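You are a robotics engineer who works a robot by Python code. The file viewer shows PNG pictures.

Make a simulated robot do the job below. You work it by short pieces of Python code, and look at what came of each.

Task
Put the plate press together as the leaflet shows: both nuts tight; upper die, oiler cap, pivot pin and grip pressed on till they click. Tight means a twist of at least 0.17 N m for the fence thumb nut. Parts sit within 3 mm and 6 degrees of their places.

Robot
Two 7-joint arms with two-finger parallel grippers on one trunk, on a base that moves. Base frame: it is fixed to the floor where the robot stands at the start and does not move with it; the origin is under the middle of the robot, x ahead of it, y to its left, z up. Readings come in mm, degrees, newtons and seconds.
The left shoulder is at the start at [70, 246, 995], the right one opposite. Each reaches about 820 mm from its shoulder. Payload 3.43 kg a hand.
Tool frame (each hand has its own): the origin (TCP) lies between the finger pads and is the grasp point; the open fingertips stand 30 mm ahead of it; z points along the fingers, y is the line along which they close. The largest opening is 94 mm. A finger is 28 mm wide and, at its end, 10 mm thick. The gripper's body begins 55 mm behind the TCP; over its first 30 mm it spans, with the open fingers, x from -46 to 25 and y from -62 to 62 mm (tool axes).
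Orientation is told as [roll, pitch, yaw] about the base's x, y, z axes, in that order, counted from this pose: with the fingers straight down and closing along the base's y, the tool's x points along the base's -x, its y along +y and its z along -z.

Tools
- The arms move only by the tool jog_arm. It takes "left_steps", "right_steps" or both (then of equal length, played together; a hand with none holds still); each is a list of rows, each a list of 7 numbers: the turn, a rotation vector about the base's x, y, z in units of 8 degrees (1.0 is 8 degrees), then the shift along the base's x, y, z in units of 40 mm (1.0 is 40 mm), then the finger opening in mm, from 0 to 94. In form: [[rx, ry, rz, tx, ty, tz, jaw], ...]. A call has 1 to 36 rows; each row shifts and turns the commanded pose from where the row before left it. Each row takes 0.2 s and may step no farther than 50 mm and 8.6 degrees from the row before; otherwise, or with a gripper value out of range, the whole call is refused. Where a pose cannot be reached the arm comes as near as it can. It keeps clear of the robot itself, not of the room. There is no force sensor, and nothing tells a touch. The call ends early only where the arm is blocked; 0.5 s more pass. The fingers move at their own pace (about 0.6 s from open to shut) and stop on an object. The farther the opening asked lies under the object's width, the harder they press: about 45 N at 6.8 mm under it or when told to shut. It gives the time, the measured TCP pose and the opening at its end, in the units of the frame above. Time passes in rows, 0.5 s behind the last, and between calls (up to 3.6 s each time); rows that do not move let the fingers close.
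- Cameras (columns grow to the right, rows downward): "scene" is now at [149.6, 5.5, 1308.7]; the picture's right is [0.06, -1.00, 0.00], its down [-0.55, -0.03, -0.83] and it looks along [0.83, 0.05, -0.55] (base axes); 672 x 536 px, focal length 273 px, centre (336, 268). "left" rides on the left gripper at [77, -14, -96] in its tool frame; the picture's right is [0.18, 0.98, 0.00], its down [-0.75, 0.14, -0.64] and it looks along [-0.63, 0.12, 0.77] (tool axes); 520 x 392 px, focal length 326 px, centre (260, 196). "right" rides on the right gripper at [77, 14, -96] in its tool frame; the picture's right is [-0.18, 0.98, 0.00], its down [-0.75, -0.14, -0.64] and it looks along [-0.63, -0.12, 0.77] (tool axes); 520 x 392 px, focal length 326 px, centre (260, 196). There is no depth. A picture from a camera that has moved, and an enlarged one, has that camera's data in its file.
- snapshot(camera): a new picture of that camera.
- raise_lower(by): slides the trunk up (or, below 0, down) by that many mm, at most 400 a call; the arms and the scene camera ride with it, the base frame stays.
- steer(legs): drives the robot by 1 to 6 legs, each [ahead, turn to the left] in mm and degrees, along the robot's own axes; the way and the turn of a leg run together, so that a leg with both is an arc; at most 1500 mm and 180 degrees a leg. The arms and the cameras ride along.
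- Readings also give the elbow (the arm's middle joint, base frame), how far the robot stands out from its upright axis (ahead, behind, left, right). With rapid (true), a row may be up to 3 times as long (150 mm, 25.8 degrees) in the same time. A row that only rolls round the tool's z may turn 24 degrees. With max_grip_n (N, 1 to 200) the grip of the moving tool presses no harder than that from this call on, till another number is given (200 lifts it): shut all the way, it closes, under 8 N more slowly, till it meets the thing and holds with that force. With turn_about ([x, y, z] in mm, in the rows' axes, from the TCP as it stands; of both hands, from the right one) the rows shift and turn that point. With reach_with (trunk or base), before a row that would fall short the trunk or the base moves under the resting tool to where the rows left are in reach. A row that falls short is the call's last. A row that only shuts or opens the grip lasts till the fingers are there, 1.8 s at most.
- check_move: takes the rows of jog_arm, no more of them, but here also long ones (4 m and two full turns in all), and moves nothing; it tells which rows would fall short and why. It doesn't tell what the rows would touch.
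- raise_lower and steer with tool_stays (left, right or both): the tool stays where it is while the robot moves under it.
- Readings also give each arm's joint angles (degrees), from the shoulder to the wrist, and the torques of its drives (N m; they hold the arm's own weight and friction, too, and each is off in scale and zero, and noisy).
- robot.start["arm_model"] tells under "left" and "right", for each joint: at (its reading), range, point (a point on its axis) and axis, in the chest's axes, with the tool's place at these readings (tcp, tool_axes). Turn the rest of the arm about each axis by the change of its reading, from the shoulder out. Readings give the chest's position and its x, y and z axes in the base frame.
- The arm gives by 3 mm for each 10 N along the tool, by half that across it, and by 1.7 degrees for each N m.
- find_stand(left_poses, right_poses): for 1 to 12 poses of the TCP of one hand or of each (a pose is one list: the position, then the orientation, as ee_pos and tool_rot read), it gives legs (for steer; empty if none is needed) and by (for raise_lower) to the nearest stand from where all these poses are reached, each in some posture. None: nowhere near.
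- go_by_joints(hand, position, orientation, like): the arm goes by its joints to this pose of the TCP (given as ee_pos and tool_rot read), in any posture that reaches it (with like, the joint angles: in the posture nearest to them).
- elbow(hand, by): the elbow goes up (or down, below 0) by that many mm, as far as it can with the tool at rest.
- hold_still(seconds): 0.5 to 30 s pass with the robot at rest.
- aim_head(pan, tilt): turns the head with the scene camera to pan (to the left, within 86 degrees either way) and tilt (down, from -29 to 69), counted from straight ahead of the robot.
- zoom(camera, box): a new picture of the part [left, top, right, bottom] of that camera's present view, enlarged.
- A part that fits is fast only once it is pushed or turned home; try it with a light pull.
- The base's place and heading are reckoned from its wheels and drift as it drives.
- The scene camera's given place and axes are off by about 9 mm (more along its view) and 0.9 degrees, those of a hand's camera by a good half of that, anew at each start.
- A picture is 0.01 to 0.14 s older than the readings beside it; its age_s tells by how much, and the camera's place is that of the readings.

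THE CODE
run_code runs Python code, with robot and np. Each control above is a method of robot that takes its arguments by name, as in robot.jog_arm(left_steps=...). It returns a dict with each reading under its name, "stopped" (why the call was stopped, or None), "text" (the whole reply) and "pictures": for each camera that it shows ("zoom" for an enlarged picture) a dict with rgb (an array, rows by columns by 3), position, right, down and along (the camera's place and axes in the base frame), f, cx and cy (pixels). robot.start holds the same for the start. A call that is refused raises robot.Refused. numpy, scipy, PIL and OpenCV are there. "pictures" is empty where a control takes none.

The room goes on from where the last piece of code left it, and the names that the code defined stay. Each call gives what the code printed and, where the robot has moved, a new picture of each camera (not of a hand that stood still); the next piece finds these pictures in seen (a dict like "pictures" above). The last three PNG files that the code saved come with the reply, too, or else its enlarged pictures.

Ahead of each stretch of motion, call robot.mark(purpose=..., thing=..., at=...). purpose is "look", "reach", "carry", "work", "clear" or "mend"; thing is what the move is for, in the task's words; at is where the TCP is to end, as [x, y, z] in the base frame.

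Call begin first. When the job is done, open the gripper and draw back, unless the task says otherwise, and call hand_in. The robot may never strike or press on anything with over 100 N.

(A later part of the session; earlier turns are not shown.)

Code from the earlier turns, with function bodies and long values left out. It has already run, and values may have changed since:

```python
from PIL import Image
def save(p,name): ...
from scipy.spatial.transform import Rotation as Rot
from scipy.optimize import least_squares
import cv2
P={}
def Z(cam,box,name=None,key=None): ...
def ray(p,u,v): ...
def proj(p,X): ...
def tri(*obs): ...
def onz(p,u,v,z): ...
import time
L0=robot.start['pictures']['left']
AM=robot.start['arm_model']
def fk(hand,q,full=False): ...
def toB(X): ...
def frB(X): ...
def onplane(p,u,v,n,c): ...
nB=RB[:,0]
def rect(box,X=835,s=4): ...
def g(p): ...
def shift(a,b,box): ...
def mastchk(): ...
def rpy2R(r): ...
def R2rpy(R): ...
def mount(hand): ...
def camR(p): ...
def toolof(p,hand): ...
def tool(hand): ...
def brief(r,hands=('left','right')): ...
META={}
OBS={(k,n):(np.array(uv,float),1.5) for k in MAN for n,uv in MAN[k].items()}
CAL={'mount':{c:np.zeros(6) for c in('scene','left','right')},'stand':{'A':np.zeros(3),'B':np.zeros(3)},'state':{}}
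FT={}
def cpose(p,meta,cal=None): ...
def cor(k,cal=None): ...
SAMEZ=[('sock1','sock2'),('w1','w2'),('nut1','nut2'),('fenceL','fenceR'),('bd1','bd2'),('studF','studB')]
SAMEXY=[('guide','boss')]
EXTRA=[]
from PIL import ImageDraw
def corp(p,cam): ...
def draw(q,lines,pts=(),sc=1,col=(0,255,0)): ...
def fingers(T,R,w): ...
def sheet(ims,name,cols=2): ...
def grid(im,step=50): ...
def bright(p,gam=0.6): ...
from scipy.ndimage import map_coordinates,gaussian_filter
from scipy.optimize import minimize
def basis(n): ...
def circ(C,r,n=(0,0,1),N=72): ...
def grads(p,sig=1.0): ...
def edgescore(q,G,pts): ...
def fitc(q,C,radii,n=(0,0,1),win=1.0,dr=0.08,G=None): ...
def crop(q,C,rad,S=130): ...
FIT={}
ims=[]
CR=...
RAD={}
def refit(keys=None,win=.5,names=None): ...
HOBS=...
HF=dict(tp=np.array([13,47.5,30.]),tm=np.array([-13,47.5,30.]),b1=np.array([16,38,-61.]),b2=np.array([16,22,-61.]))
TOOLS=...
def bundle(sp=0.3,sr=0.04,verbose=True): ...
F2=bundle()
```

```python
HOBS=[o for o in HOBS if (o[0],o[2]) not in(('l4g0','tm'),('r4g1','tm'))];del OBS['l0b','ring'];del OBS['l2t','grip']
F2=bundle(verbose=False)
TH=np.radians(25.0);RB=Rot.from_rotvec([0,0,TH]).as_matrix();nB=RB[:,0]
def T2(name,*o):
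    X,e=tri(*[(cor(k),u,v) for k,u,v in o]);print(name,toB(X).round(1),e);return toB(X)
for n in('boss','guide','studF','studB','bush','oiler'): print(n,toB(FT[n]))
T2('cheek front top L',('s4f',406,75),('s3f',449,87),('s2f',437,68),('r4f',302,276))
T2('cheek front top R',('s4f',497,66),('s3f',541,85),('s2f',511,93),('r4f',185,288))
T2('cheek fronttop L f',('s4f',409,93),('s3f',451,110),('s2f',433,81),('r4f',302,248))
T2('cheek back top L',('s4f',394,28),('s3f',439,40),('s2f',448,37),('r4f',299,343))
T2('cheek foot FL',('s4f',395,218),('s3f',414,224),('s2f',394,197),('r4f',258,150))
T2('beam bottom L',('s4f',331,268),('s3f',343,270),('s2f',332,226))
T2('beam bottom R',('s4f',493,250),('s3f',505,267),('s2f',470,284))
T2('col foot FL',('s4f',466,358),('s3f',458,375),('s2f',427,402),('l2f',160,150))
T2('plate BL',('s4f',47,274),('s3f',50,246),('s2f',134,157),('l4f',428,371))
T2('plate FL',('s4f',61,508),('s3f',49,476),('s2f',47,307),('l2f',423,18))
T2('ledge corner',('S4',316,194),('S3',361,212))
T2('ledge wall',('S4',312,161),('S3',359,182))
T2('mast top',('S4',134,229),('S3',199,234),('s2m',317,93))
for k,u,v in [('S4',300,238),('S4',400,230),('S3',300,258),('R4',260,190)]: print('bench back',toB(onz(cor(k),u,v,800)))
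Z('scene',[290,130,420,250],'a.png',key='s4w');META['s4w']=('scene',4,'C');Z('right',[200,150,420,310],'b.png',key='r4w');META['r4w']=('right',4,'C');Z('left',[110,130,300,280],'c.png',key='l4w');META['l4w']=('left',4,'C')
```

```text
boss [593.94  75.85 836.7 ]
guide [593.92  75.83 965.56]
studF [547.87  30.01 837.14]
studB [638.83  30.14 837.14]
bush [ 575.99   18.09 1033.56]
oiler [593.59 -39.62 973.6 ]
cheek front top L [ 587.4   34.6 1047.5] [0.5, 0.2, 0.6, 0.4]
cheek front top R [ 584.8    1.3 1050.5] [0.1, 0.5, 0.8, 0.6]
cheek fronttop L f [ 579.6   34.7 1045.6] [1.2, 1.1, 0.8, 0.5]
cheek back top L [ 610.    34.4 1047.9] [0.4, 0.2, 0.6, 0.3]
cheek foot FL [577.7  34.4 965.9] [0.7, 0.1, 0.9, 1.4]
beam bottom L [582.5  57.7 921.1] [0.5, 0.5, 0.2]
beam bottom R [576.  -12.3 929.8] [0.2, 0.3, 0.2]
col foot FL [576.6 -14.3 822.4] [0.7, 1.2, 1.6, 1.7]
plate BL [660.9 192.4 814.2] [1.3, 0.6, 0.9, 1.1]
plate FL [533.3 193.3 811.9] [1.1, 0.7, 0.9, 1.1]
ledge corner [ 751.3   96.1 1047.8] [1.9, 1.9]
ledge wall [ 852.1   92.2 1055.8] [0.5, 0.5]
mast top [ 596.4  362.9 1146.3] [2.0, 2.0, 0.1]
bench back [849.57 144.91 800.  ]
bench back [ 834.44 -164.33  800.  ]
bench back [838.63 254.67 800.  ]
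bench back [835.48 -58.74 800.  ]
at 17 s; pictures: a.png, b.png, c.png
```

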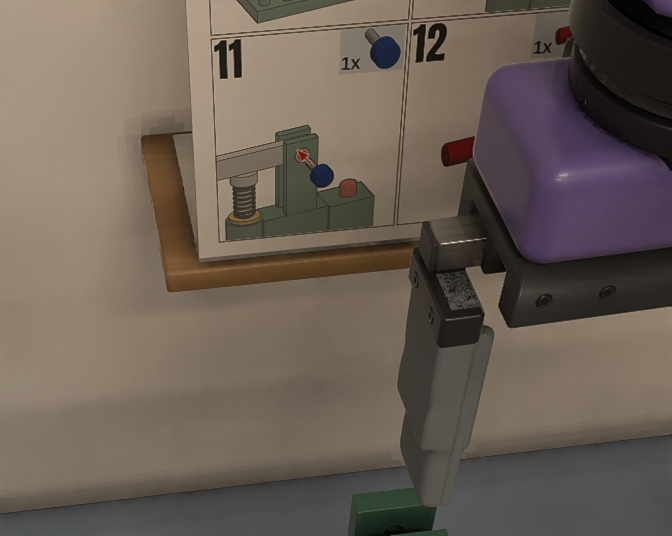

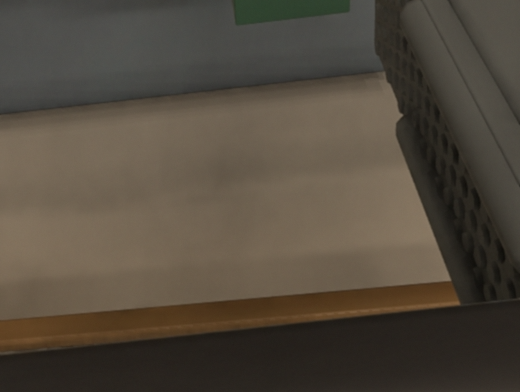

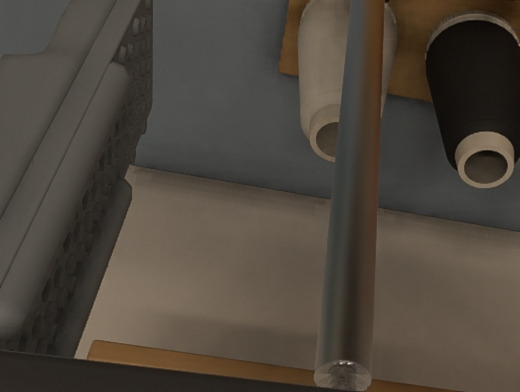

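```python
def lineY(obs):  # line along bench Y: solve X',z
    A=[];b=[]
    for k,u,v in obs:
        o,d=ray(cor(k),u,v);o=toB(o);d=toB(d);n=np.array([d[2],-d[0]]);n/=np.linalg.norm(n);A.append(n);b.append(n@o[[0,2]])
    x=np.linalg.lstsq(np.array(A),np.array(b),rcond=None)[0];return x,(np.array(A)@x-b).round(1)
print('ledge front bottom',lineY([('s4w',168,291),('s4w',410,268),('r4w',0,320),('r4w',450,282),('S0',300,211.5),('S0',356,205.5),('l4w',95,341)]))
print('bench back',lineY([('s4w',0,512),('s4w',672,437),('r4w',0,113),('r4w',370,72),('s0a',300,108),('s0a',590,50),('l4w',140,167)]))
print('ledge corner',toB(onplane(cor('s4w'),168,291,nB,770)))
print('beam bottom front',lineY([('s4f',400,261),('s3f',420,269),('s2f',400,256),('l2f',225,206),('r4f',220,119),('s0f',330,182)]))
def inT(k,u,v,hand,st,ax,val):
    T,R=TOOLS[hand,st];cam,_,_=META[k];t,Rc=cpose(P[k],(cam,-1,'C'));q=dict(P[k]);q.update(position=t,right=Rc[:,0],down=Rc[:,1],along=Rc[:,2])
    o,d=ray(q,u,v);o=(o-T)@R;d=d@R;return (o+d*(val-o[ax])/d[ax]).round(1)
print('rail corner lo',inT('s4g',150,348,'right',4,0,24.7),'rail hi',inT('s4g',152,283,'right',4,0,24.7),'rail back',inT('s4g',106,157,'right',4,1,47))
print('rail corner',inT('r4h1',390,106,'right',4,0,24.7),inT('l4h0',188,88,'left',4,0,24.7))
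print('purple top',inT('s4g',212,177,'right',4,0,22),'purple back',inT('s4g',130,50,'right',4,1,45),inT('s4g',110,140,'right',4,1,47))
print('cam',inT('s4g',390,375,'right',4,1,28),inT('s4g',557,385,'right',4,1,0),inT('s4g',585,252,'right',4,1,0),inT('s4g',440,392,'right',4,1,28))
def boxl(lo,hi):
    L=[];x=[lo[0],hi[0]];y=[lo[1],hi[1]];z=[lo[2],hi[2]]
    for a in(0,1):
        for b in(0,1): L+=[[[x[0],y[a],z[b]],[x[1],y[a],z[b]]],[[x[a],y[0],z[b]],[x[a],y[1],z[b]]],[[x[a],y[b],z[0]],[x[a],y[b],z[1]]]]
    return [np.array(l,float) for l in L]
def gripL(hand,w):
    t,Rm=mount(hand);L=boxl([-25,-48,-76],[25,48,-55])+boxl([-25,-48,-105],[25,48,-76])+[l@Rm.T+t for l in boxl([-15,-15,-28],[15,15,2])]
    L+=[circ([0,0,z],r) for z,r in((-110,37),(-135,40))]+[circ([0,0,-190],50,n) for n in((1,0,0),(0,1,0.01),(0,0,1))]
    for s in(-1,1): L+=boxl([-14,s*w/2,-55],[14,s*(w/2+15),12])+boxl([-14,s*w/2,12],[14,s*(w/2+10),30])
    return L
ims=[]
for k,h,st,box in(('S4','right',4,None),):
    p=corp(Z('scene',[340,20,560,240]),'scene');T,R=TOOLS[h,st];draw(bright(p),[l@R.T+T for l in gripL(h,94)],sc=1.5).save('a.png')
q=corp(P['s0f'],'scene');T,R=TOOLS['left',0];a=draw(bright(q),[l@R.T+T for l in gripL('left',94)])
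q=corp(P['s1f'],'scene');b=draw(bright(q),[l@R.T+T for l in gripL('left',94)]);sheet([a,b],'b.png')
p=corp(Z('scene',[0,130,230,320]),'scene');T,R=TOOLS['left',4];draw(bright(p),[l@R.T+T for l in gripL('left',94)],sc=1.3).save('c.png')
```

```text
ledge front bottom (array([ 713.85, 1067.03]), array([  5.4,   4.7,   3.4,   4. ,   2.7,  -0.8, -19.3]))
bench back (array([830.22, 801.39]), array([ 1.3, -2.1, -0. ,  0.6,  1.3, -1.3,  0.3]))
ledge corner [ 770.     91.49 1025.81]
beam bottom front (array([578.5 , 926.74]), array([-0. , -0.3, -1. ,  1.6, -0.5,  0.1]))
rail corner lo [ 24.7  46.7 -57.1] rail hi [ 24.7  50.  -76.6] rail back [-19.3  47.  -77.6]
rail corner [ 24.7  46.2 -55.8] [ 24.7 -46.2 -55.8]
purple top [  22.    40.7 -100.6] purple back [ -21.5   45.  -103.3] [-18.8  47.  -82.5]
cam [  83.7   28.  -100.1] [  93.4    0.  -101.7] [  83.7    0.  -123.9] [  97.7   28.  -109.1]
at 17 s; pictures: a.png, b.png, c.png
```

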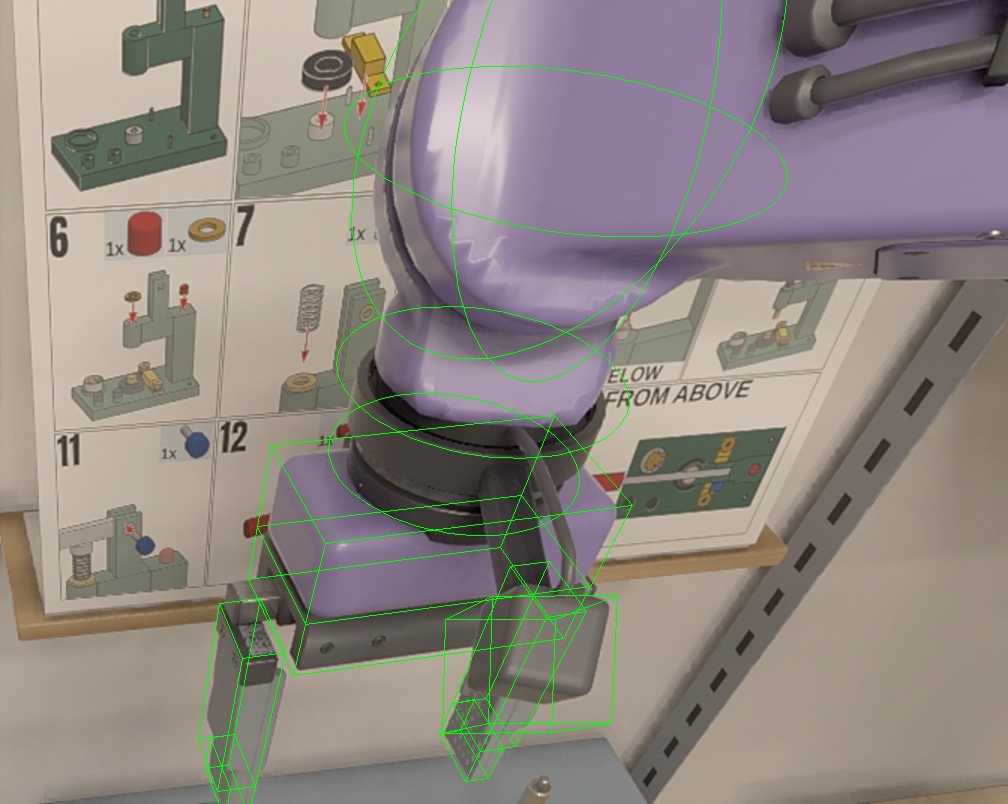

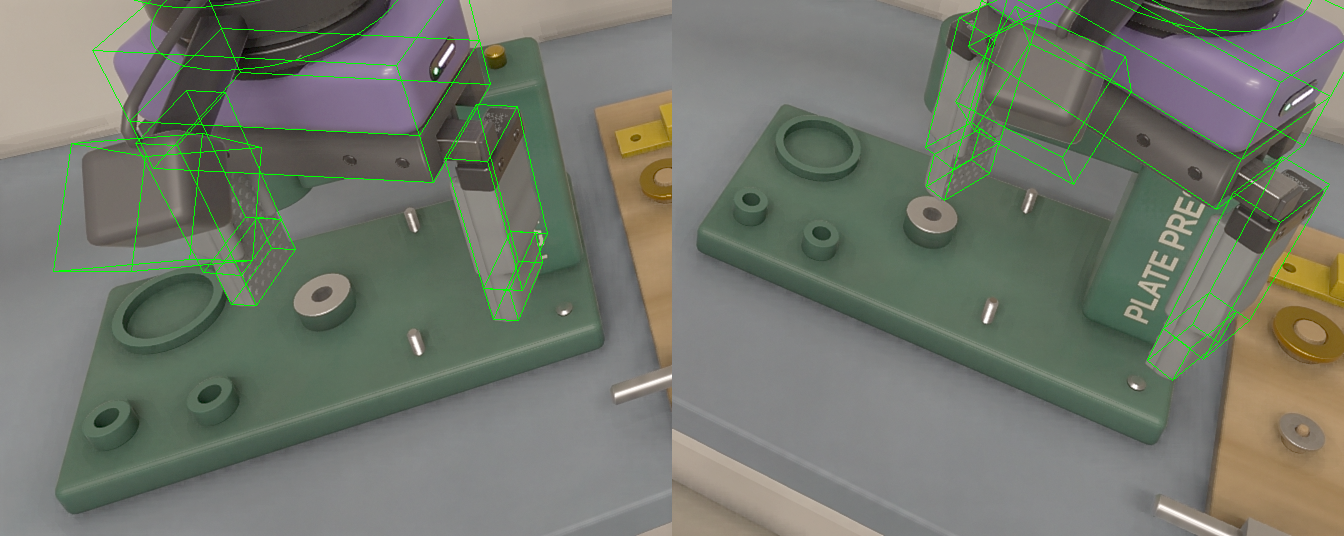

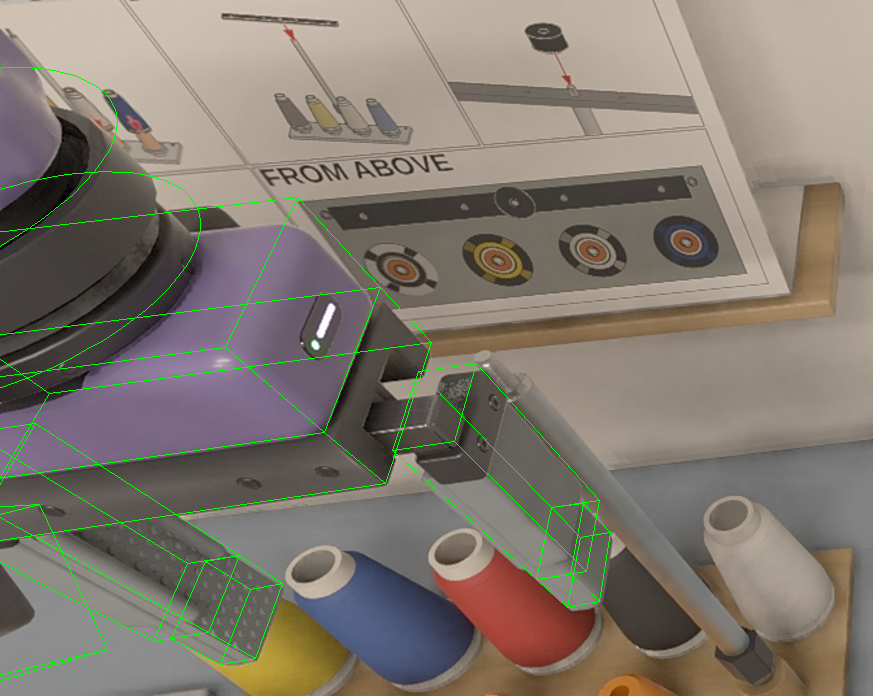

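```python
print('ledge front bottom',lineY([('s4w',168,291),('s4w',410,268),('r4w',0,320),('r4w',450,282),('S0',300,211.5),('S0',356,205.5)]))
ims=[]
for k in('s0a','s2t1','s4t1','r4t1','l2t1'):
    C=(FT['fenceL']+FT['fenceR'])/2;ims.append(grid(Image.fromarray(crop(cor(k),C,66,440)['rgb'])));P['c'+k]=crop(cor(k),C,66,440)
sheet(ims,'a.png',3)
for n in sorted(FT): print(n,toB(FT[n]).round(1))
```

```text
ledge front bottom (array([ 725.7 , 1063.23]), array([ 0.6, -0.2, -0.5,  0.1,  1.8, -1.8]))
bd1 [ 558.8 -247.8  836.5]
bd2 [ 558.  -310.9  836.5]
boss [593.9  75.8 836.7]
bush [ 576.    18.1 1033.6]
bwash [ 624.9 -120.5  823.8]
cap [ 474.4 -348.1  822.7]
cup [ 695.2 -319.7  837. ]
die [ 532.6 -305.2  830.2]
dring [ 628.7 -304.7  824.6]
fenceL [ 675.6 -110.1  817.3]
fenceR [ 676.6 -201.8  817.3]
grip [ 551.  -357.4  883.8]
guide [593.9  75.8 965.6]
ldie [ 559.  -184.2  836.9]
nut1 [ 623.9 -213.5  827.4]
nut2 [ 624.7 -248.   827.5]
oiler [593.6 -39.6 973.6]
pin [ 624.4 -375.4  860.6]
ramtip [ 688.6 -247.2  931.5]
ring [623.8 155.6 829.7]
screw [546.2 -45.9 823.3]
sock1 [554.  170.5 834.9]
sock2 [550.1 125.7 834.9]
studB [638.8  30.1 837.1]
studF [547.9  30.  837.1]
w1 [ 559.1 -120.5  822.2]
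w2 [ 624.6 -184.2  822.2]
at 17 s; pictures: a.png
```

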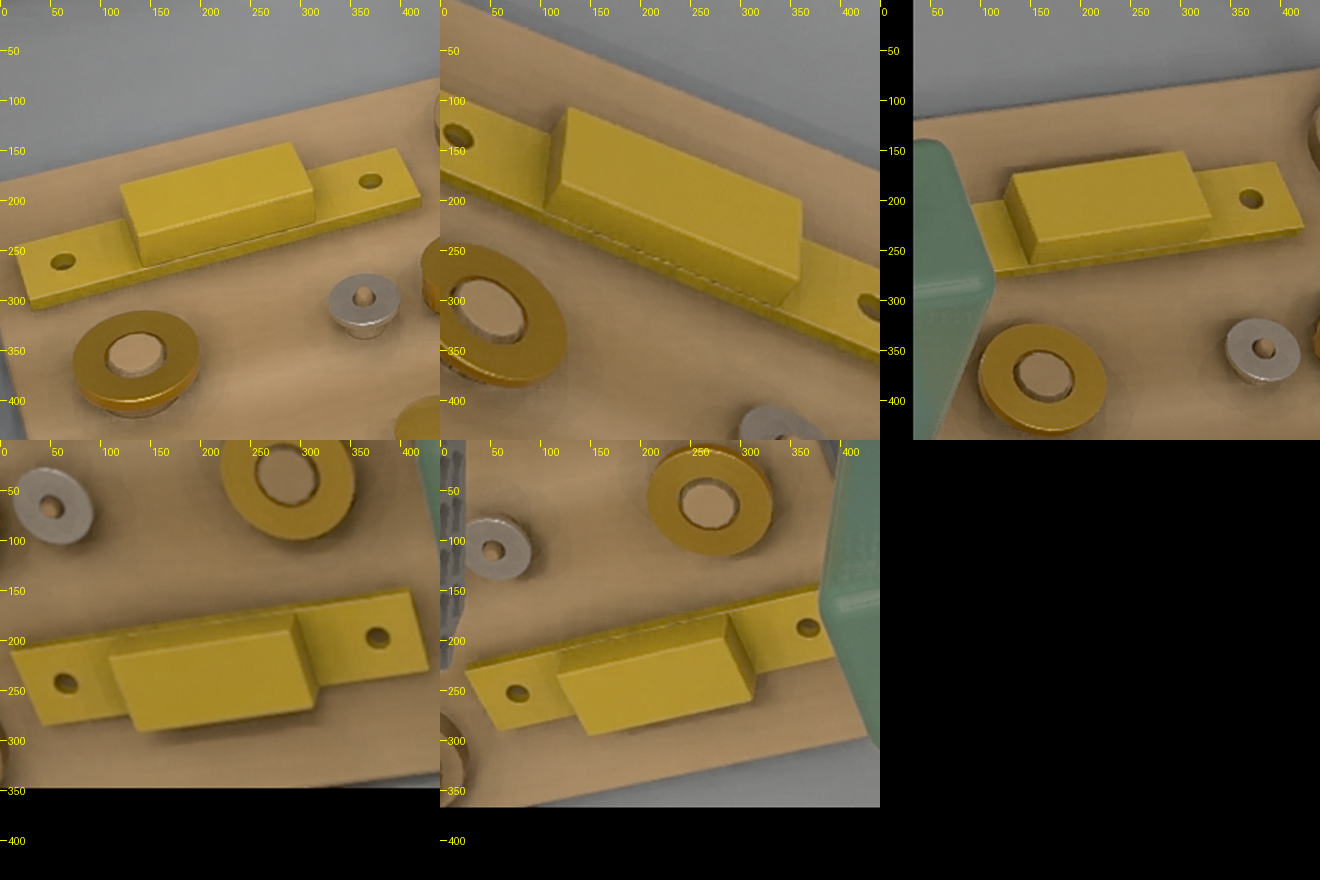

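```python
Z('scene',[470,135,560,200],key='s4x');META['s4x']=('scene',4,'C')
for k in('S3','S4','L4','R4'): META[k]=({'S':'scene','L':'left','R':'right'}[k[0]],int(k[1]),'B' if k[1]=='3' else 'C')
C=frB([760,-400,1050]);ims=[]
for k in('S0','s4x'):
    P['c'+k]=crop(cor(k),C,90,440);ims.append(grid(Image.fromarray(P['c'+k]['rgb'])))
C=frB([780,95,1050])
for k in('S3','s4w','S0','S2'):
    P['d'+k]=crop(cor(k),C,90,440);ims.append(grid(Image.fromarray(P['d'+k]['rgb'])))
sheet(ims,'a.png',3)
def T3(name,*o):
    X,e=tri(*[(P[k],u,v) for k,u,v in o]);print(name,toB(X).round(1),e);return toB(X)
T3('block FL',('cs0a',137,236),('cs4t1',157,241),('cr4t1',292,186),('cl2t1',286,187),('cs2t1',114,159))
T3('block FR',('cs0a',312,189),('cs4t1',332,215),('cr4t1',110,217),('cl2t1',118,235),('cs2t1',357,279))
T3('block BL',('cs0a',121,185),('cs4t1',133,175),('cr4t1',313,268),('cl2t1',311,260),('cs2t1',128,107))
T3('block BR',('cs0a',291,142),('cs4t1',305,152),('cr4t1',137,292),('cl2t1',151,295),('cs2t1',362,200))
T3('flange FR',('cs0a',419,197),('cs4t1',423,227),('cr4t1',12,213),('cl2t1',26,231))
T3('flange BR',('cs0a',396,149),('cs4t1',394,162),('cr4t1',43,286),('cl2t1',60,290))
print(toB(onplane(P['cs0a'],420,206,nB,665)),toB(onplane(P['cs0a'],33,309,nB,664)))
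```

```text
block FL [ 661.8 -128.1  833.8] [2.1, 0.3, 0.3, 2.5, 4.0]
block FR [ 665.  -181.3  830.2] [0.0, 0.5, 0.2, 0.5, 0.2]
block BL [ 688.4 -130.7  828.8] [0.0, 0.6, 0.4, 0.3, 0.2]
block BR [ 688.3 -181.5  829.6] [0.2, 1.0, 0.3, 0.9, 0.3]
flange FR [ 665.9 -213.6  816.2] [0.3, 0.5, 0.3, 0.3]
flange BR [ 689.5 -213.8  815.6] [0.2, 0.6, 0.4, 0.4]
[ 665.   -213.29  813.16] [664.   -98.94 813.13]
at 17 s; pictures: a.png
```

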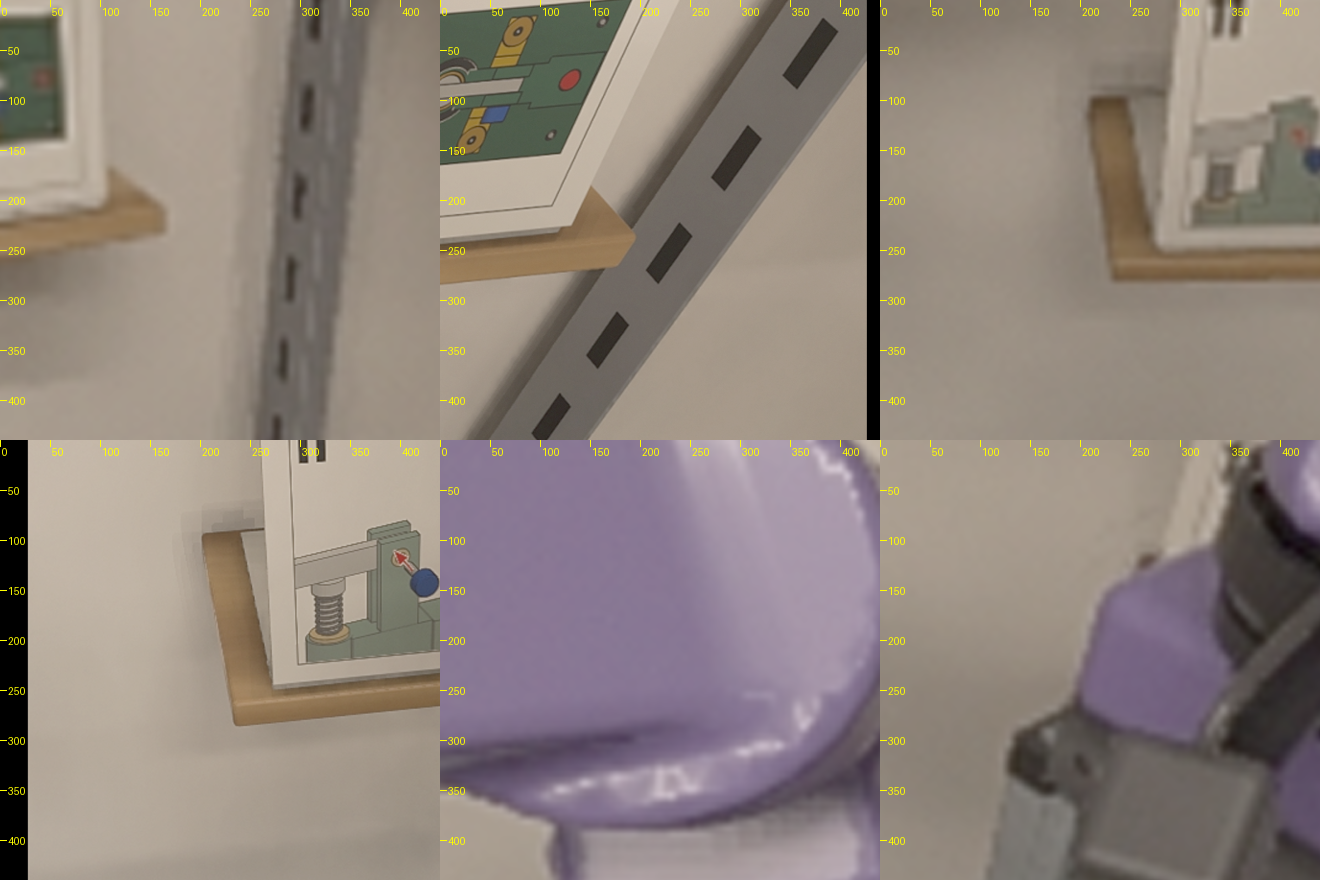

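```python
T3('ledge R top',('cS0',166,207),('cs4x',196,236));T3('ledge R bot',('cS0',165,232),('cs4x',177,266))
T3('ledge L bot',('dS3',234,281),('ds4w',235,286));T3('ledge L wall',('dS3',210,98),('ds4w',202,95),('dS2',259,115))
T2('spring top',('s0b',158,428),('s4t',339,358),('s2t',311,315),('l2t',201,175),('l0a',58,203))
T2('tang end',('s0l',44,432),('s4t',77,471),('s2t',32,236),('l2t',424,48),('l0a',325,64))
T2('lever top FL',('s0l',151,390),('s4t',135,460),('s2t',81,262),('l2t',373,63))
T2('lever top BL',('s0l',144,361),('s4t',132,447),('s2t',87,247),('l2t',376,77))
T2('lever top FR',('s0b',351,481),('s4t',459,412),('s2t',418,436),('l2t',93,139))
T2('lever top BR',('s0b',337,458),('s4t',452,396),('s2t',416,416),('l2t',102,153))
T2('lever hole',('s0b',317,512),('s4t',430,424),('s2t',385,431))
T2('tray FR',('s0b',638,475),('s4t',626,427));T2('tray FL',('s0l',153,503),('s4t',118,509),('s2t',55,296),('l2t',379,17))
```

```text
ledge R top [ 729.6 -360.4 1070.2] [0.0, 0.0]
ledge R bot [ 728.4 -359.7 1060.8] [0.3, 0.3]
ledge L bot [ 733.4   94.7 1057.7] [0.7, 0.7]
ledge L wall [ 829.5   95.9 1071.4] [0.7, 0.9, 0.9]
spring top [ 510.8 -231.9  846.8] [2.5, 0.9, 0.6, 0.5, 2.4]
tang end [475.4 -62.9 833.4] [0.4, 1.1, 0.2, 0.4, 0.8]
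lever top FL [475.1 -96.5 835.6] [0.6, 0.9, 1.2, 1.0]
lever top BL [481.8 -96.1 842.3] [0.4, 1.1, 0.9, 1.0]
lever top FR [ 471.7 -289.1  841.1] [0.3, 1.0, 0.4, 0.8]
lever top BR [ 480.7 -287.8  844. ] [0.5, 1.3, 0.8, 0.8]
lever hole [ 469.  -275.1  833.5] [0.1, 0.1, 0.2]
tray FR [ 454.4 -405.   812.5] [0.1, 0.1]
tray FL [457.9 -90.  804.7] [0.2, 0.1, 0.2, 0.2]
at 17 s; pictures: none, as the robot has not moved
```

```python
LIB=r'''
def ori(psi,tau):
    u=np.array([np.cos(np.radians(psi)),np.sin(np.radians(psi)),0]);c,s=np.cos(np.radians(tau)),np.sin(np.radians(tau));k=np.array([0,0,1.])
    z=-(s*u+c*k);x=c*u-s*k;return np.stack([x,np.cross(z,x),z],1)
def unori(R):
    y=R[:,1];psi=np.degrees(np.arctan2(y[0],-y[1]));u=np.array([np.cos(np.radians(psi)),np.sin(np.radians(psi)),0])
    return np.array([psi%360,np.degrees(np.arctan2(-R[:,2]@u,-R[2,2])),np.degrees(np.arcsin(y[2]))])
def toolB(h):
    T,R=tool(h);return toB(T),RB.T@R
def W(p,R,jaw=None,v=200,at=(0,0,0),w=38,wait=0):
    return dict(p=np.array(p,float)-R@np.array(at,float),R=R,jaw=jaw,v=v,w=w,at=np.array(at,float),wait=wait)
def mkpath(h,wps,sm=0.4,start=None):
    p0,R0_,j0=start or CMD[h];dt=.02;Ps=[p0];Qs=[Rot.from_matrix(R0_).as_quat()];Js=[j0]
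    for w in wps:
        a=w['at'];j1=j0 if w['jaw'] is None else w['jaw'];rv=Rot.from_matrix(w['R']@R0_.T).as_rotvec();A=p0+R0_@a;B_=w['p']+w['R']@a
        Tt=max(max(np.linalg.norm(B_-A),np.linalg.norm(w['p']-p0))/w['v'],np.degrees(np.linalg.norm(rv))/w['w'],w['wait'],dt);n=int(np.ceil(Tt/dt))
        for i in range(1,n+1):
            s=i/n;R=Rot.from_rotvec(rv*s).as_matrix()@R0_;Ps.append(A+(B_-A)*s-R@a);q=Rot.from_matrix(R).as_quat();Qs.append(q if q@Qs[-1]>0 else -q);Js.append(j0+(j1-j0)*s)
        p0,R0_,j0=w['p'],w['R'],j1
    X=np.hstack([Ps,Qs,np.array(Js)[:,None]]);k=max(int(sm/dt),1)
    X=np.vstack([np.repeat(X[:1],k-1,0),X,np.repeat(X[-1:],k-1,0)]);X=np.stack([np.convolve(X[:,i],np.ones(k)/k,'valid') for i in range(8)],1)
    n=max(int(np.ceil((len(X)-1)/10)),1);idx=np.round(np.linspace(0,len(X)-1,n+1)).astype(int)
    return [(X[i,:3],Rot.from_quat(X[i,3:7]).as_matrix(),float(X[i,7])) for i in idx]
def rowsof(path):
    return [[float(x) for x in list(frB(Rot.from_matrix(b[1]@a[1].T).as_rotvec())*180/np.pi/8)+list(frB(b[0]-a[0])/40)]+[float(np.clip(round(b[2],1),0,94))] for a,b in zip(path[:-1],path[1:])]
def boxpts(lo,hi,st=8):
    g=np.stack(np.meshgrid(*[np.linspace(a,b,max(2,int(np.ceil(abs(b-a)/st))+1)) for a,b in zip(lo,hi)],indexing='ij'),-1);m=np.ones(g.shape[:3],bool);m[1:-1,1:-1,1:-1]=False;return g[m]
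_GP={}
def grippts(h,w):
    if h not in _GP:
        t,Rm=mount(h)
        _GP[h]={'body':np.vstack([boxpts([-25,-48,-103],[25,48,-55])]+[circ([0,0,z],37,N=24) for z in(-108,-120,-135,-145)]),'conn':boxpts(*CONN),
          'cam':np.vstack([boxpts([-14,-14,-24],[14,14,0])@Rm.T+t,boxpts([35,t[1]-12,-130],[80,t[1]+10,-112])])}
    d=dict(_GP[h]);d['tip']=np.vstack([boxpts([-14,s*w/2,12],[14,s*(w/2+10),30],4) for s in(-1,1)]);d['fing']=np.vstack([boxpts([-14,s*w/2,-70],[14,s*(w/2+15),12],6) for s in(-1,1)]);return d
def sdf(o,X):
    if o[0]=='b':
        lo,hi=np.array(o[1],float),np.array(o[2],float);q=np.abs(X-(lo+hi)/2)-(hi-lo)/2
    else:
        _,x,y,r,z0,z1=o;q=np.stack([np.hypot(X[:,0]-x,X[:,1]-y)-r,np.abs(X[:,2]-(z0+z1)/2)-(z1-z0)/2],1)
    return np.linalg.norm(np.maximum(q,0),axis=1)+np.minimum(q.max(1),0)
def chest():
    return toB(LAST['chest position']),RB.T@np.array(LAST['chest axes']).T
def ikstep(h,q,p,R,it=12):
    c,Rc=chest();p=Rc.T@(p-c);R=Rc.T@R;rg=np.array(AM[h]['range']);q=np.array(q,float)
    for _ in range(it):
        T,RT,pts,axs=fk(h,q,True);e=np.r_[p-T,200*Rot.from_matrix(R@RT.T).as_rotvec()]
        if np.linalg.norm(e)<.3: break
        J=np.vstack([np.cross(axs,T-pts).T,200*axs.T]);wt=np.ones(7)
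        for _2 in range(3):
            Jw=J*wt;dq=np.degrees(wt*(Jw.T@np.linalg.solve(Jw@Jw.T+30*np.eye(6),e)));bad=((q+dq>rg[:,1])|(q+dq<rg[:,0]))&(wt>0)
            if not bad.any(): break
            wt[bad]=0
        q=np.clip(q+dq*min(1,15/(np.abs(dq).max()+1e-9)),rg[:,0],rg[:,1])
    return q,np.linalg.norm(e)
def armsph(h,q):
    c,Rc=chest();T,RT,pts,axs=fk(h,q,True);pts=pts@Rc.T+c;S=[('elbow',pts[3],62)]
    S+=[('fore',pts[4]+(pts[5]-pts[4])*s,42) for s in np.linspace(0,.85,6)]+[('upper',pts[1]+(pts[3]-pts[1])*s,55) for s in(.3,.6,.8)];return S
def check(h,path,skip=(),held=None,thr=12,q=None,other=True,sub=2,quiet=False):
    q=np.array(LAST[h+'_joint angles']) if q is None else q;worst={};Q=[];emax=0
    O={k:v for k,v in OBST.items() if k not in skip}
    oh='left' if h=='right' else 'right'
    if other:
        from scipy.spatial import cKDTree
        op,oR,oj=CMD[oh] if other is True else other[:3];tree=cKDTree(np.vstack(list(grippts(oh,oj).values()))@oR.T+op);OS=armsph(oh,LAST[oh+'_joint angles'] if other is True else other[3])+[('wrist',op-190*oR[:,2],50)]
        OC=np.array([s[1] for s in OS]);OR=np.array([s[2] for s in OS])
    def upd(k,d,i):
        if d<thr and d<worst.get(k,(1e9,))[0]: worst[k]=(round(float(d),1),i)
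    for i in range(1,len(path)):
        a,b=path[i-1],path[i];q,e=ikstep(h,q,b[0],b[1]);Q.append(q);emax=max(emax,e);S=armsph(h,q)
        for s in np.arange(1,sub+1)/sub:
            p=a[0]+(b[0]-a[0])*s;R=Rot.from_rotvec(Rot.from_matrix(b[1]@a[1].T).as_rotvec()*s).as_matrix()@a[1]
            G=grippts(h,b[2])
            if held is not None: G['held']=held
            nm=list(G);X=np.vstack([G[n] for n in nm])@R.T+p;cut=np.cumsum([0]+[len(G[n]) for n in nm]);SS=S+[('wrist',p-190*R[:,2],50)];SC=np.array([x[1] for x in SS]);SR=np.array([x[2] for x in SS])
            for on,o in O.items():
                if sdf(o,(p-60*R[:,2])[None])[0]<150:
                    d=sdf(o,X)
                    for j,n in enumerate(nm): upd((n,on),d[cut[j]:cut[j+1]].min(),i)
                d=sdf(o,SC)-SR;j=d.argmin();upd((SS[j][0],on),d[j],i)
            if other:
                upd(('hand','otherhand'),tree.query(X[::3])[0].min(),i);upd(('hand','otherarm'),(np.linalg.norm(X[::5,None]-OC,axis=2)-OR).min(),i)
                upd(('arm','otherarm'),(np.linalg.norm(SC[:,None]-OC,axis=2)-OR-SR[:,None]).min(),i);upd(('arm','otherhand'),(tree.query(SC)[0]-SR).min(),i)
    if not quiet: print(h,len(path)-1,'rows; ik err %.1f'%emax,'q',np.round(q),'elbow',armsph(h,q)[0][1].round(),'| close:',sorted([(v,k) for k,v in worst.items()]))
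    return q,worst
def cm(h,path):
    rows=rowsof(path)
    while len(rows)>36:
        path=path[::2] if len(path)%2 else path[::2]+[path[-1]];rows=rowsof(path)
    t=robot.check_move(**{h+'_steps':rows})['text'];print(t);return t
def state(h):
    p,R=toolB(h);c=CMD[h];print(h,'tcp',p,'ori',unori(R),'err',p-c[0],np.degrees(Rot.from_matrix(R@c[1].T).as_rotvec()),'grip',LAST[h+'_grip_width'],'q',LAST[h+'_joint angles'],'elbow',toB(LAST[h+'_elbow']).round());return p,R
def run(paths,show=True,**kw):
    global LAST,STATE
    rows={h:rowsof(p) for h,p in paths.items()};n=max(len(r) for r in rows.values())
    for h in rows: rows[h]+=[[0]*6+[rows[h][-1][6]]]*(n-len(rows[h]))
    nb=int(np.ceil(n/36));cuts=np.round(np.linspace(0,n,nb+1)).astype(int)
    for a,b in zip(cuts[:-1],cuts[1:]):
        r=robot.jog_arm(**{h+'_steps':rows[h][a:b] for h in rows},**kw);LAST=r;STATE+=1
        for h in paths: CMD[h]=paths[h][min(b,len(paths[h])-1)]
        if r['stopped']:
            print('STOPPED',r['text'])
            for h in paths: CMD[h]=(*toolB(h),CMD[h][2])
            break
    if show:
        print('t',r['time'],'chest z',r['chest position'][2])
        for h in paths: state(h)
    return r
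def snap(cam,key=None):
    p=robot.snapshot(camera=cam)['pictures'][cam];key=key or '%s%d'%(cam[0].upper(),STATE);P[key]=p;META[key]=(cam,STATE,'C');return key
def look(cam,XB,rad,key=None):
    q=corp(robot.snapshot(camera=cam)['pictures'][cam],cam);X=frB(XB);uv=proj(q,X);H,Wd=q['rgb'].shape[:2];hh=max(rad*q['f']/((X-q['position'])@q['along']),H/12);hw=hh*Wd/H
    hh=min(hh,H/2);hw=min(hw,Wd/2);u=np.clip(uv[0],hw,Wd-hw);v=np.clip(uv[1],hh,H-hh)
    key=key or '%s%d_%d'%(cam[0],STATE,len(P));Z(cam,[round(u-hw),round(v-hh),round(u+hw),round(v+hh)],key=key);META[key]=(cam,STATE,'C');return key
def corB(k):
    q=cor(k);q.update(position=toB(q['position']),right=toB(q['right']),down=toB(q['down']),along=toB(q['along']));return q
def show(k,lines=(),pts=(),sc=1,gam=.7):
    im=draw(bright(corB(k),gam),lines,pts,sc);ImageDraw.Draw(im).text((2,2),k,fill=(255,255,0));return im
'''
exec(LIB)
CONN=([-46,-14,-112],[-25,14,-72])
FB={n:toB(FT[n]) for n in FT}
ZT=812.8;ZP=821.5
OBST=dict(bench=('b',[441,-420,760],[830,1100,800]),wall=('b',[830,-1500,0],[900,1500,2000]),ledge=('b',[728,-362,1058],[830,97,1072]),board=('b',[742,-350,1072],[830,85,1450]),ledge2=('b',[728,320,1050],[830,800,1400]),
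 shelf=('b',[350,-1400,0],[830,-440,2000]),mast=('c',596,363,8,800,1148),kit=('b',[450,325,800],[706,700,860]),cones=('b',[620,330,800],[700,700,925]),
 plate=('b',[531,-62,800],[657,195,ZP]),column=('b',[571,-62,ZP],[617,-14,966]),beam=('b',[578,-14,926],[610,60,966]),guide=('c',594,75.8,20,921,965.6),cheeks=('b',[577,1,966],[611,35,1048]),oiler=('c',593.6,-39.6,5,966,974),
 boss=('c',594,75.8,14.1,ZP,836.7),sock1=('c',554,170.5,10,ZP,835),sock2=('c',550.1,125.7,10,ZP,835),ring=('c',623.8,155.6,26.6,ZP,829.7),studF=('c',547.9,30,3,ZP,838),studB=('c',638.8,30.1,3,ZP,838),
 tray=('b',[455,-405,800],[722,-88,ZT]),fence=('b',[664,-214,ZT],[688.3,-98,829.6]),lever=('b',[469,-290,ZT],[483,-62,844]),spring=('c',511,-232,13,ZT,852),ram=('c',688.6,-247.2,8,ZT,932),ramring=('c',688.6,-247.2,21,ZT,828),
 blk1=('b',[490,-278,ZT],[528,-266,823]),blk2=('b',[490,-356,ZT],[528,-343,823]))
for n,r in dict(bd1=12,bd2=12,ldie=12,bwash=17,cap=10,cup=21,die=7.5,dring=28,grip=15,nut1=12.3,nut2=12.3,pin=11,w1=10.2,w2=10.2).items(): OBST[n]=('c',FB[n][0],FB[n][1],r,ZT,FB[n][2])
LAST=r_=robot.aim_head(pan=-12,tilt=56) if False else None
```

```text
at 17 s; pictures: none, as the robot has not moved
```

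```python
LAST={'left_joint angles':[169.9,54.2,41.9,127.0,-11.1,-107.5,87.5],'right_joint angles':[169.7,36.0,34.2,120.1,-10.0,-90.3,71.8],'chest position':[93.8,198.2,1163.9],'chest axes':[[0.8893,0.4574,0],[-0.4574,0.8893,0],[0,0,1.0]],'left_grip_width':94.1,'right_grip_width':93.9,'left_elbow':[-9.7,671.7,1343.0],'right_elbow':[399.7,-94.0,1400.2]}
STATE=4
CMD={h:(*toolB(h),94.) for h in('left','right')}
for h in CMD: state(h)
print(chest())
TIP=(0,0,30)
fc=(FB['fenceL']+FB['fenceR'])/2;fa=FB['fenceL']-FB['fenceR'];fa/=np.linalg.norm(fa);psiF=np.degrees(np.arctan2(fa[1],fa[0]));print(fc,psiF)
Rf=ori(psiF,27);gf=np.r_[(fc+20*fa)[:2],814.6+14*np.sin(np.radians(27))]
p1=mkpath('right',[W([600,-165,1010],ori(110,15),70,at=TIP),W(gf+[-30,-30,85],Rf,50,at=TIP,v=150)])
q,_=check('right',p1);cm('right',p1)
p2=mkpath('right',[W(gf+[0,-5,28],Rf,44,at=TIP,v=100),W(gf,Rf,44,at=TIP,v=50)],start=p1[-1]);q,_=check('right',p2,q=q)
```

```text
left tcp [ 503.61  367.31 1166.37] ori [182.44   0.05  -0.  ] err [0. 0. 0.] [0. 0. 0.] grip 94.1 q [169.9, 54.2, 41.9, 127.0, -11.1, -107.5, 87.5] elbow [ 275.  613. 1343.]
right tcp [ 557.37  -24.08 1150.68] ori [182.29   0.07   0.05] err [0. 0. 0.] [0. 0. 0.] grip 93.9 q [169.7, 36.0, 34.2, 120.1, -10.0, -90.3, 71.8] elbow [ 323. -254. 1400.]
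(array([ 168.77,  139.99, 1163.9 ]), array([[ 1.  , -0.04,  0.  ],
       [ 0.04,  1.  ,  0.  ],
       [ 0.  ,  0.  ,  1.  ]]))
[ 676.12 -155.91  817.3 ] 90.60149873935539
right 16 rows; ik err 0.3 q [139.  17.  13. 111. -48. -65. 161.] elbow [ 455. -172. 1357.] | close: []
every row is in reach
right 9 rows; ik err 0.2 q [122.  10.  16.  98. -50. -60. 164.] elbow [ 508. -136. 1291.] | close: [((1.8, 8), ('tip', 'bwash')), ((1.8, 9), ('tip', 'tray')), ((4.8, 4), ('body', 'column')), ((6.3, 5), ('wrist', 'ledge')), ((6.8, 9), ('fing', 'bwash')), ((9.4, 7), ('tip', 'fence')), ((9.5, 9), ('fing', 'fence'))]
at 17 s; pictures: scene
```

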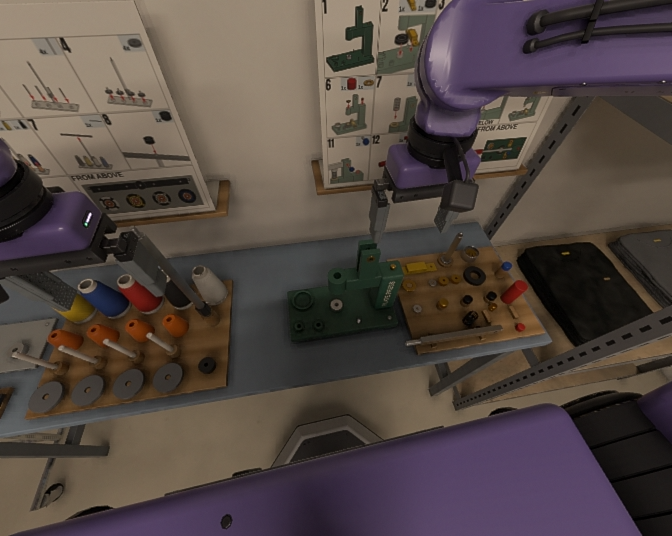

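```python
p1=mkpath('right',[W([600,-170,1010],ori(110,15),60,at=TIP),W(gf+[-25,-32,80],Rf,36,at=TIP,v=150)])
check('right',p1)
robot.mark(purpose='reach',thing='fence',at=list(frB(gf-30*Rf[:,2])))
r=run({'right':p1})
k=snap('scene');T,R=CMD['right'][:2]
k=look('scene',T-110*R[:,2],150);T,R=toolB('right')
L=[l@R.T+T for l in gripL('right',36)+boxl(*CONN)];show(k,L,sc=1.4).save('a.png')
```

```text
right 16 rows; ik err 0.3 q [138.  18.  14. 110. -49. -66. 161.] elbow [ 459. -177. 1351.] | close: []
t 20.9 chest z 1164.2
right tcp [ 650.93 -153.43  927.98] ori [90.5  27.09  0.06] err [0.16 0.86 0.3 ] [-0.09 -0.06 -0.1 ] grip 35.9 q [137.5, 18.5, 14.7, 109.6, -49.2, -66.6, 161.6] elbow [ 462. -180. 1349.]
at 21 s; pictures: scene, right, a.png
```

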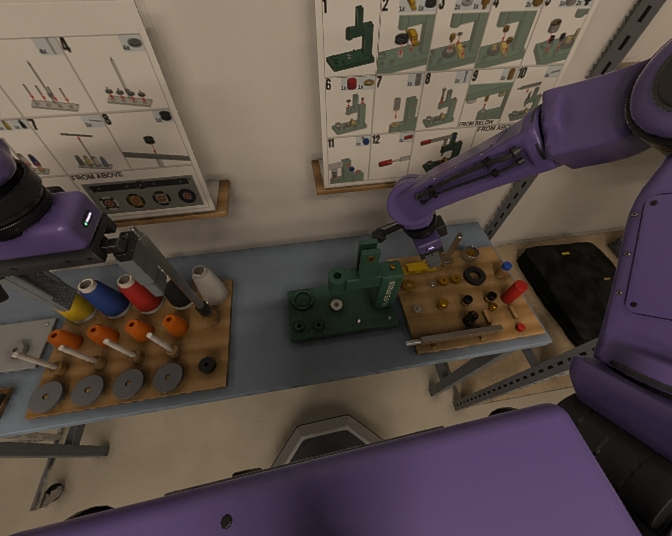

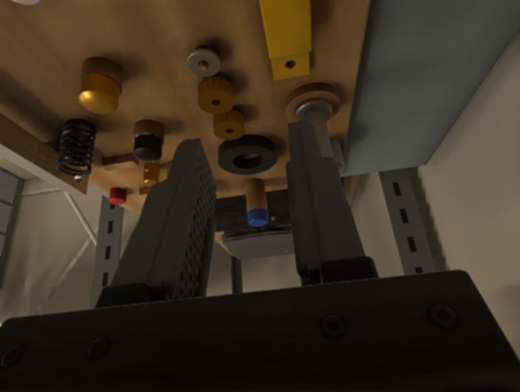

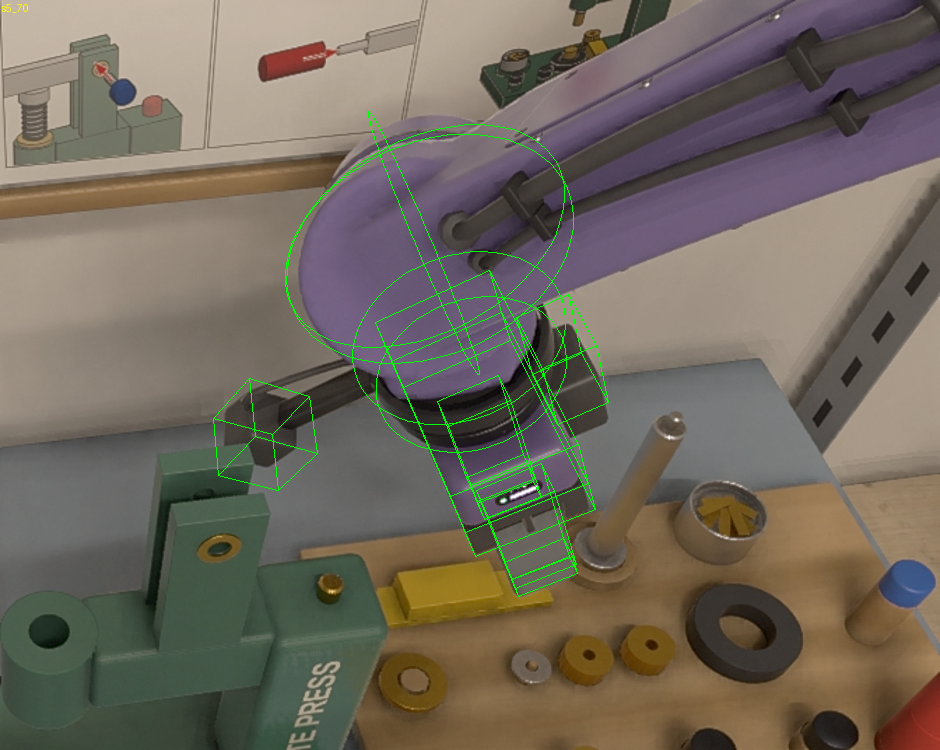

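```python
CONN=([-46,-14,-104],[-25,14,-66]);_GP.clear()
def addobs(k,names,win=1.5,sig=.5):
    ims=[]
    for n in names:
        q=cor(k);nn=-nB if n=='bush' else np.array([0,0,1.]);C2,r2,sc=fitc(q,FT[n],np.array(CR[n],float),nn,win=win,dr=0,G=grads(P[k]))
        OBS[k,n]=(proj(q,C2),sig);print(k,n,'d',toB(C2-FT[n]),'r',r2,'sc %.1f'%sc)
        im=draw(crop(q,C2,max(CR[n])*1.4,200),[circ(C2,r,nn) for r in r2]);ImageDraw.Draw(im).text((0,0),k+' '+n);ims.append(im)
    return ims
k=look('right',[640,-220,820],60);ims=addobs(k,['w2','nut1','nut2','fenceR','dring'])
k2=look('right',[676,-190,820],30);sheet(ims,'a.png',5);show(k2,boxl([-12+676.4,-181.5,817],[12+676.4,-130.5,829.6]),[FB['fenceR']]).save('b.png');print(k,k2)
```

```text
r5_71 w2 d [ 0.41 -1.36  0.  ] r [10.13] sc 5.4
r5_71 nut1 d [ 0.44 -0.94  0.  ] r [ 3.17 12.23] sc 5.6
r5_71 nut2 d [ 0.41 -0.86  0.  ] r [ 3.08 12.29] sc 6.1
r5_71 fenceR d [ 0.4  -1.13  0.  ] r [3.46] sc 8.6
r5_71 dring d [ 0.66 -0.27  0.  ] r [27.47 14.11] sc 5.8
r5_71 r5_72
at 21 s; pictures: a.png, b.png
```

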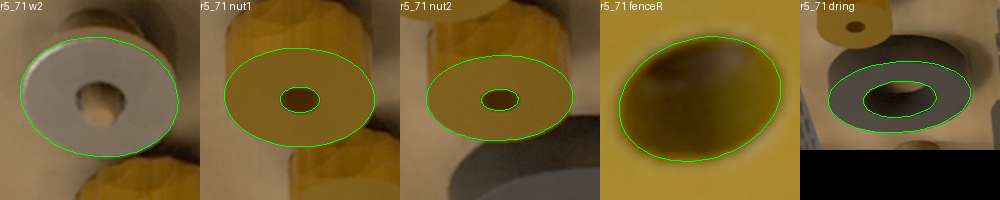

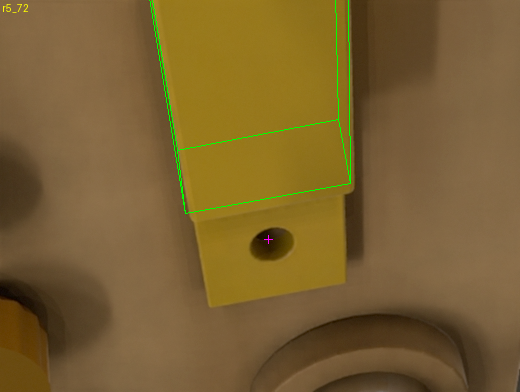

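```python
t0=time.time();F2=bundle(verbose=False);print(time.time()-t0,CAL['mount'],CAL['state']['right',5])
FB={n:toB(FT[n]) for n in FT}
for n in('fenceL','fenceR','boss','studF','studB','dring','w2'): print(n,FB[n],F2[n])
fc=(FB['fenceL']+FB['fenceR'])/2;fa=FB['fenceL']-FB['fenceR'];fa/=np.linalg.norm(fa);psiF=np.degrees(np.arctan2(fa[1],fa[0]))
Rf=ori(psiF,27);gf=np.r_[(fc+20*fa)[:2],fc[2]-2.2+14*np.sin(np.radians(27))];print(gf,psiF)
p2=mkpath('right',[W(gf+[-8,-16,34],Rf,36,at=TIP,v=100),W(gf+[0,-8,18],Rf,36,at=TIP,v=60),W(gf,Rf,36,at=TIP,v=45)]);q,w=check('right',p2)
```

```text
2.9001684188842773 {'scene': array([-3.43,  3.81,  9.95,  0.44,  0.34, -0.61]), 'left': array([ -2.81,  -4.7 , -10.49,   0.23,   0.25,  -0.23]), 'right': array([ 4.05, -4.25,  0.99, -0.21,  0.14,  0.03])} [-0.17 -0.13 -0.21  0.   -0.01 -0.  ]
fenceL [ 675.88 -110.43  817.66] [0.47 0.42 0.75]
fenceR [ 676.84 -202.22  817.66] [0.42 0.49 0.73]
boss [594.02  75.62 837.29] [0.37 0.3  0.77]
studF [547.96  29.79 837.65] [0.85 0.5  1.51]
studB [638.98  29.87 837.65] [1.37 0.85 1.52]
dring [ 629.09 -305.36  824.63] [0.41 0.56 0.72]
w2 [ 624.85 -184.63  822.56] [0.33 0.44 0.66]
[ 676.15 -136.32  821.82] 90.59787388521771
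right 9 rows; ik err 0.2 q [121.  12.  17.  98. -52. -62. 165.] elbow [ 509. -145. 1289.] | close: [((2.7, 9), ('tip', 'tray')), ((5.3, 6), ('tip', 'fence')), ((5.9, 9), ('fing', 'fence')), ((6.0, 9), ('tip', 'bwash')), ((7.3, 5), ('body', 'column')), ((7.8, 9), ('fing', 'bwash')), ((8.2, 5), ('wrist', 'ledge'))]
at 21 s; pictures: none, as the robot has not moved
```

```python
r=run({'right':p2})
def grip(h,w,n=None,**kw):
    global LAST,STATE
    if n: kw['max_grip_n']=n
    r=robot.jog_arm(**{h+'_steps':[[0,0,0,0,0,0,w]]},**kw);LAST=r;STATE+=1;CMD[h]=(CMD[h][0],CMD[h][1],float(w));print('t',r['time'],r['stopped']);return state(h)
T,R=toolB('right')
if np.linalg.norm(T-CMD['right'][0])<1.6: grip('right',0,n=45)
k=look('right',gf+[0,0,0],45);show(k,pts=[FB['fenceL'],FB['fenceR']],sc=1.5).save('a.png')
```

```text
t 23.1 chest z 1165.1
right tcp [ 677.3  -123.54  848.13] ori [90.52 27.08 -0.15] err [ 1.29 -0.83 -0.42] [-0.08  0.15 -0.08] grip 35.9 q [123.3, 3.7, 10.4, 97.5, -43.6, -54.0, 157.5] elbow [ 505. -108. 1301.]
t 23.7 None
right tcp [ 677.05 -123.03  848.2 ] ori [90.5  27.12 -0.18] err [ 1.05 -0.33 -0.35] [-0.12  0.18 -0.1 ] grip 23.1 q [123.3, 3.6, 10.4, 97.4, -43.5, -54.0, 157.5] elbow [ 508. -104. 1299.]
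at 24 s; pictures: scene, right, a.png
```

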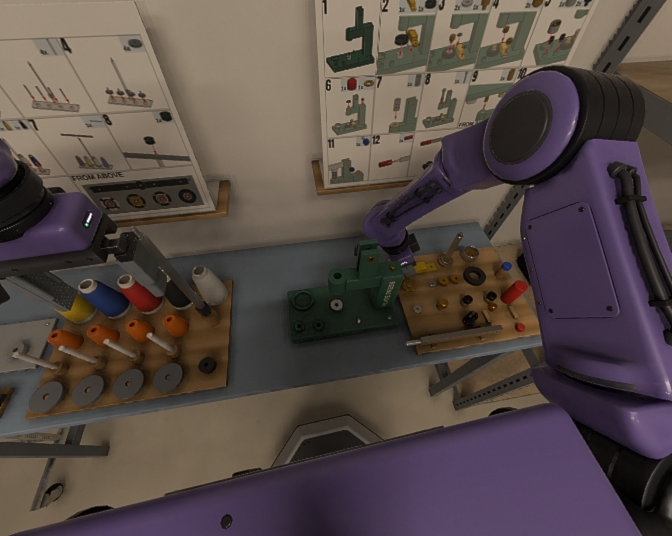

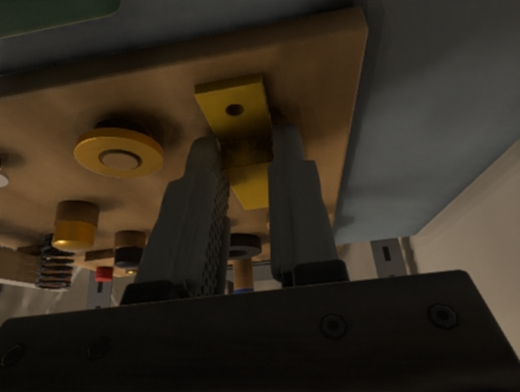

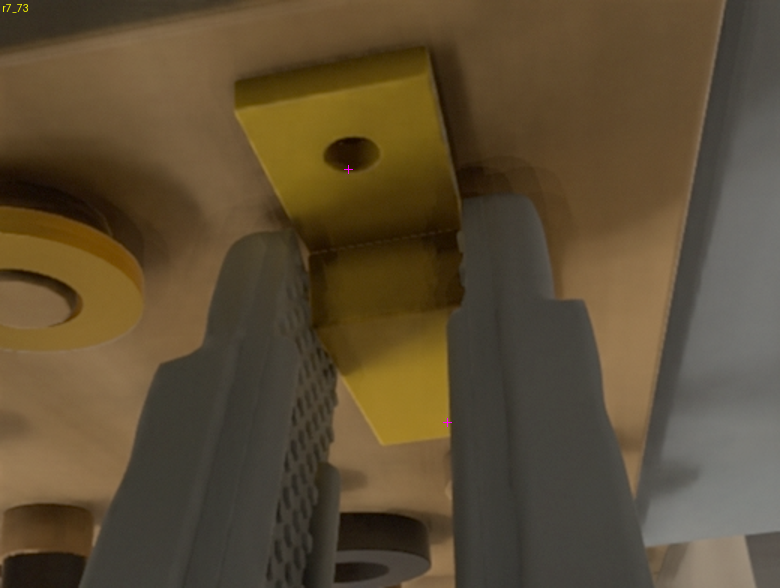

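```python
k=look('right',FB['bwash'],24);ims=addobs(k,['bwash'],win=4,sig=.8)
k3=look('right',FB['fenceL'],14);q=cor(k3);C2,r2,sc=fitc(q,FT['fenceL'],np.array([3.3]),win=5,dr=0);print(toB(C2)-FB['fenceL'],r2);ims.append(draw(crop(q,C2,6,200),[circ(C2,r2[0])]))
sheet(ims,'a.png',3);show(k,[circ(FB['bwash'],17.05)],sc=1.5).save('b.png')
```

```text
r7_74 bwash d [0.98 2.14 0.  ] r [16.82] sc 4.7
[1.21 1.95 0.  ] [3.15]
at 24 s; pictures: a.png, b.png
```

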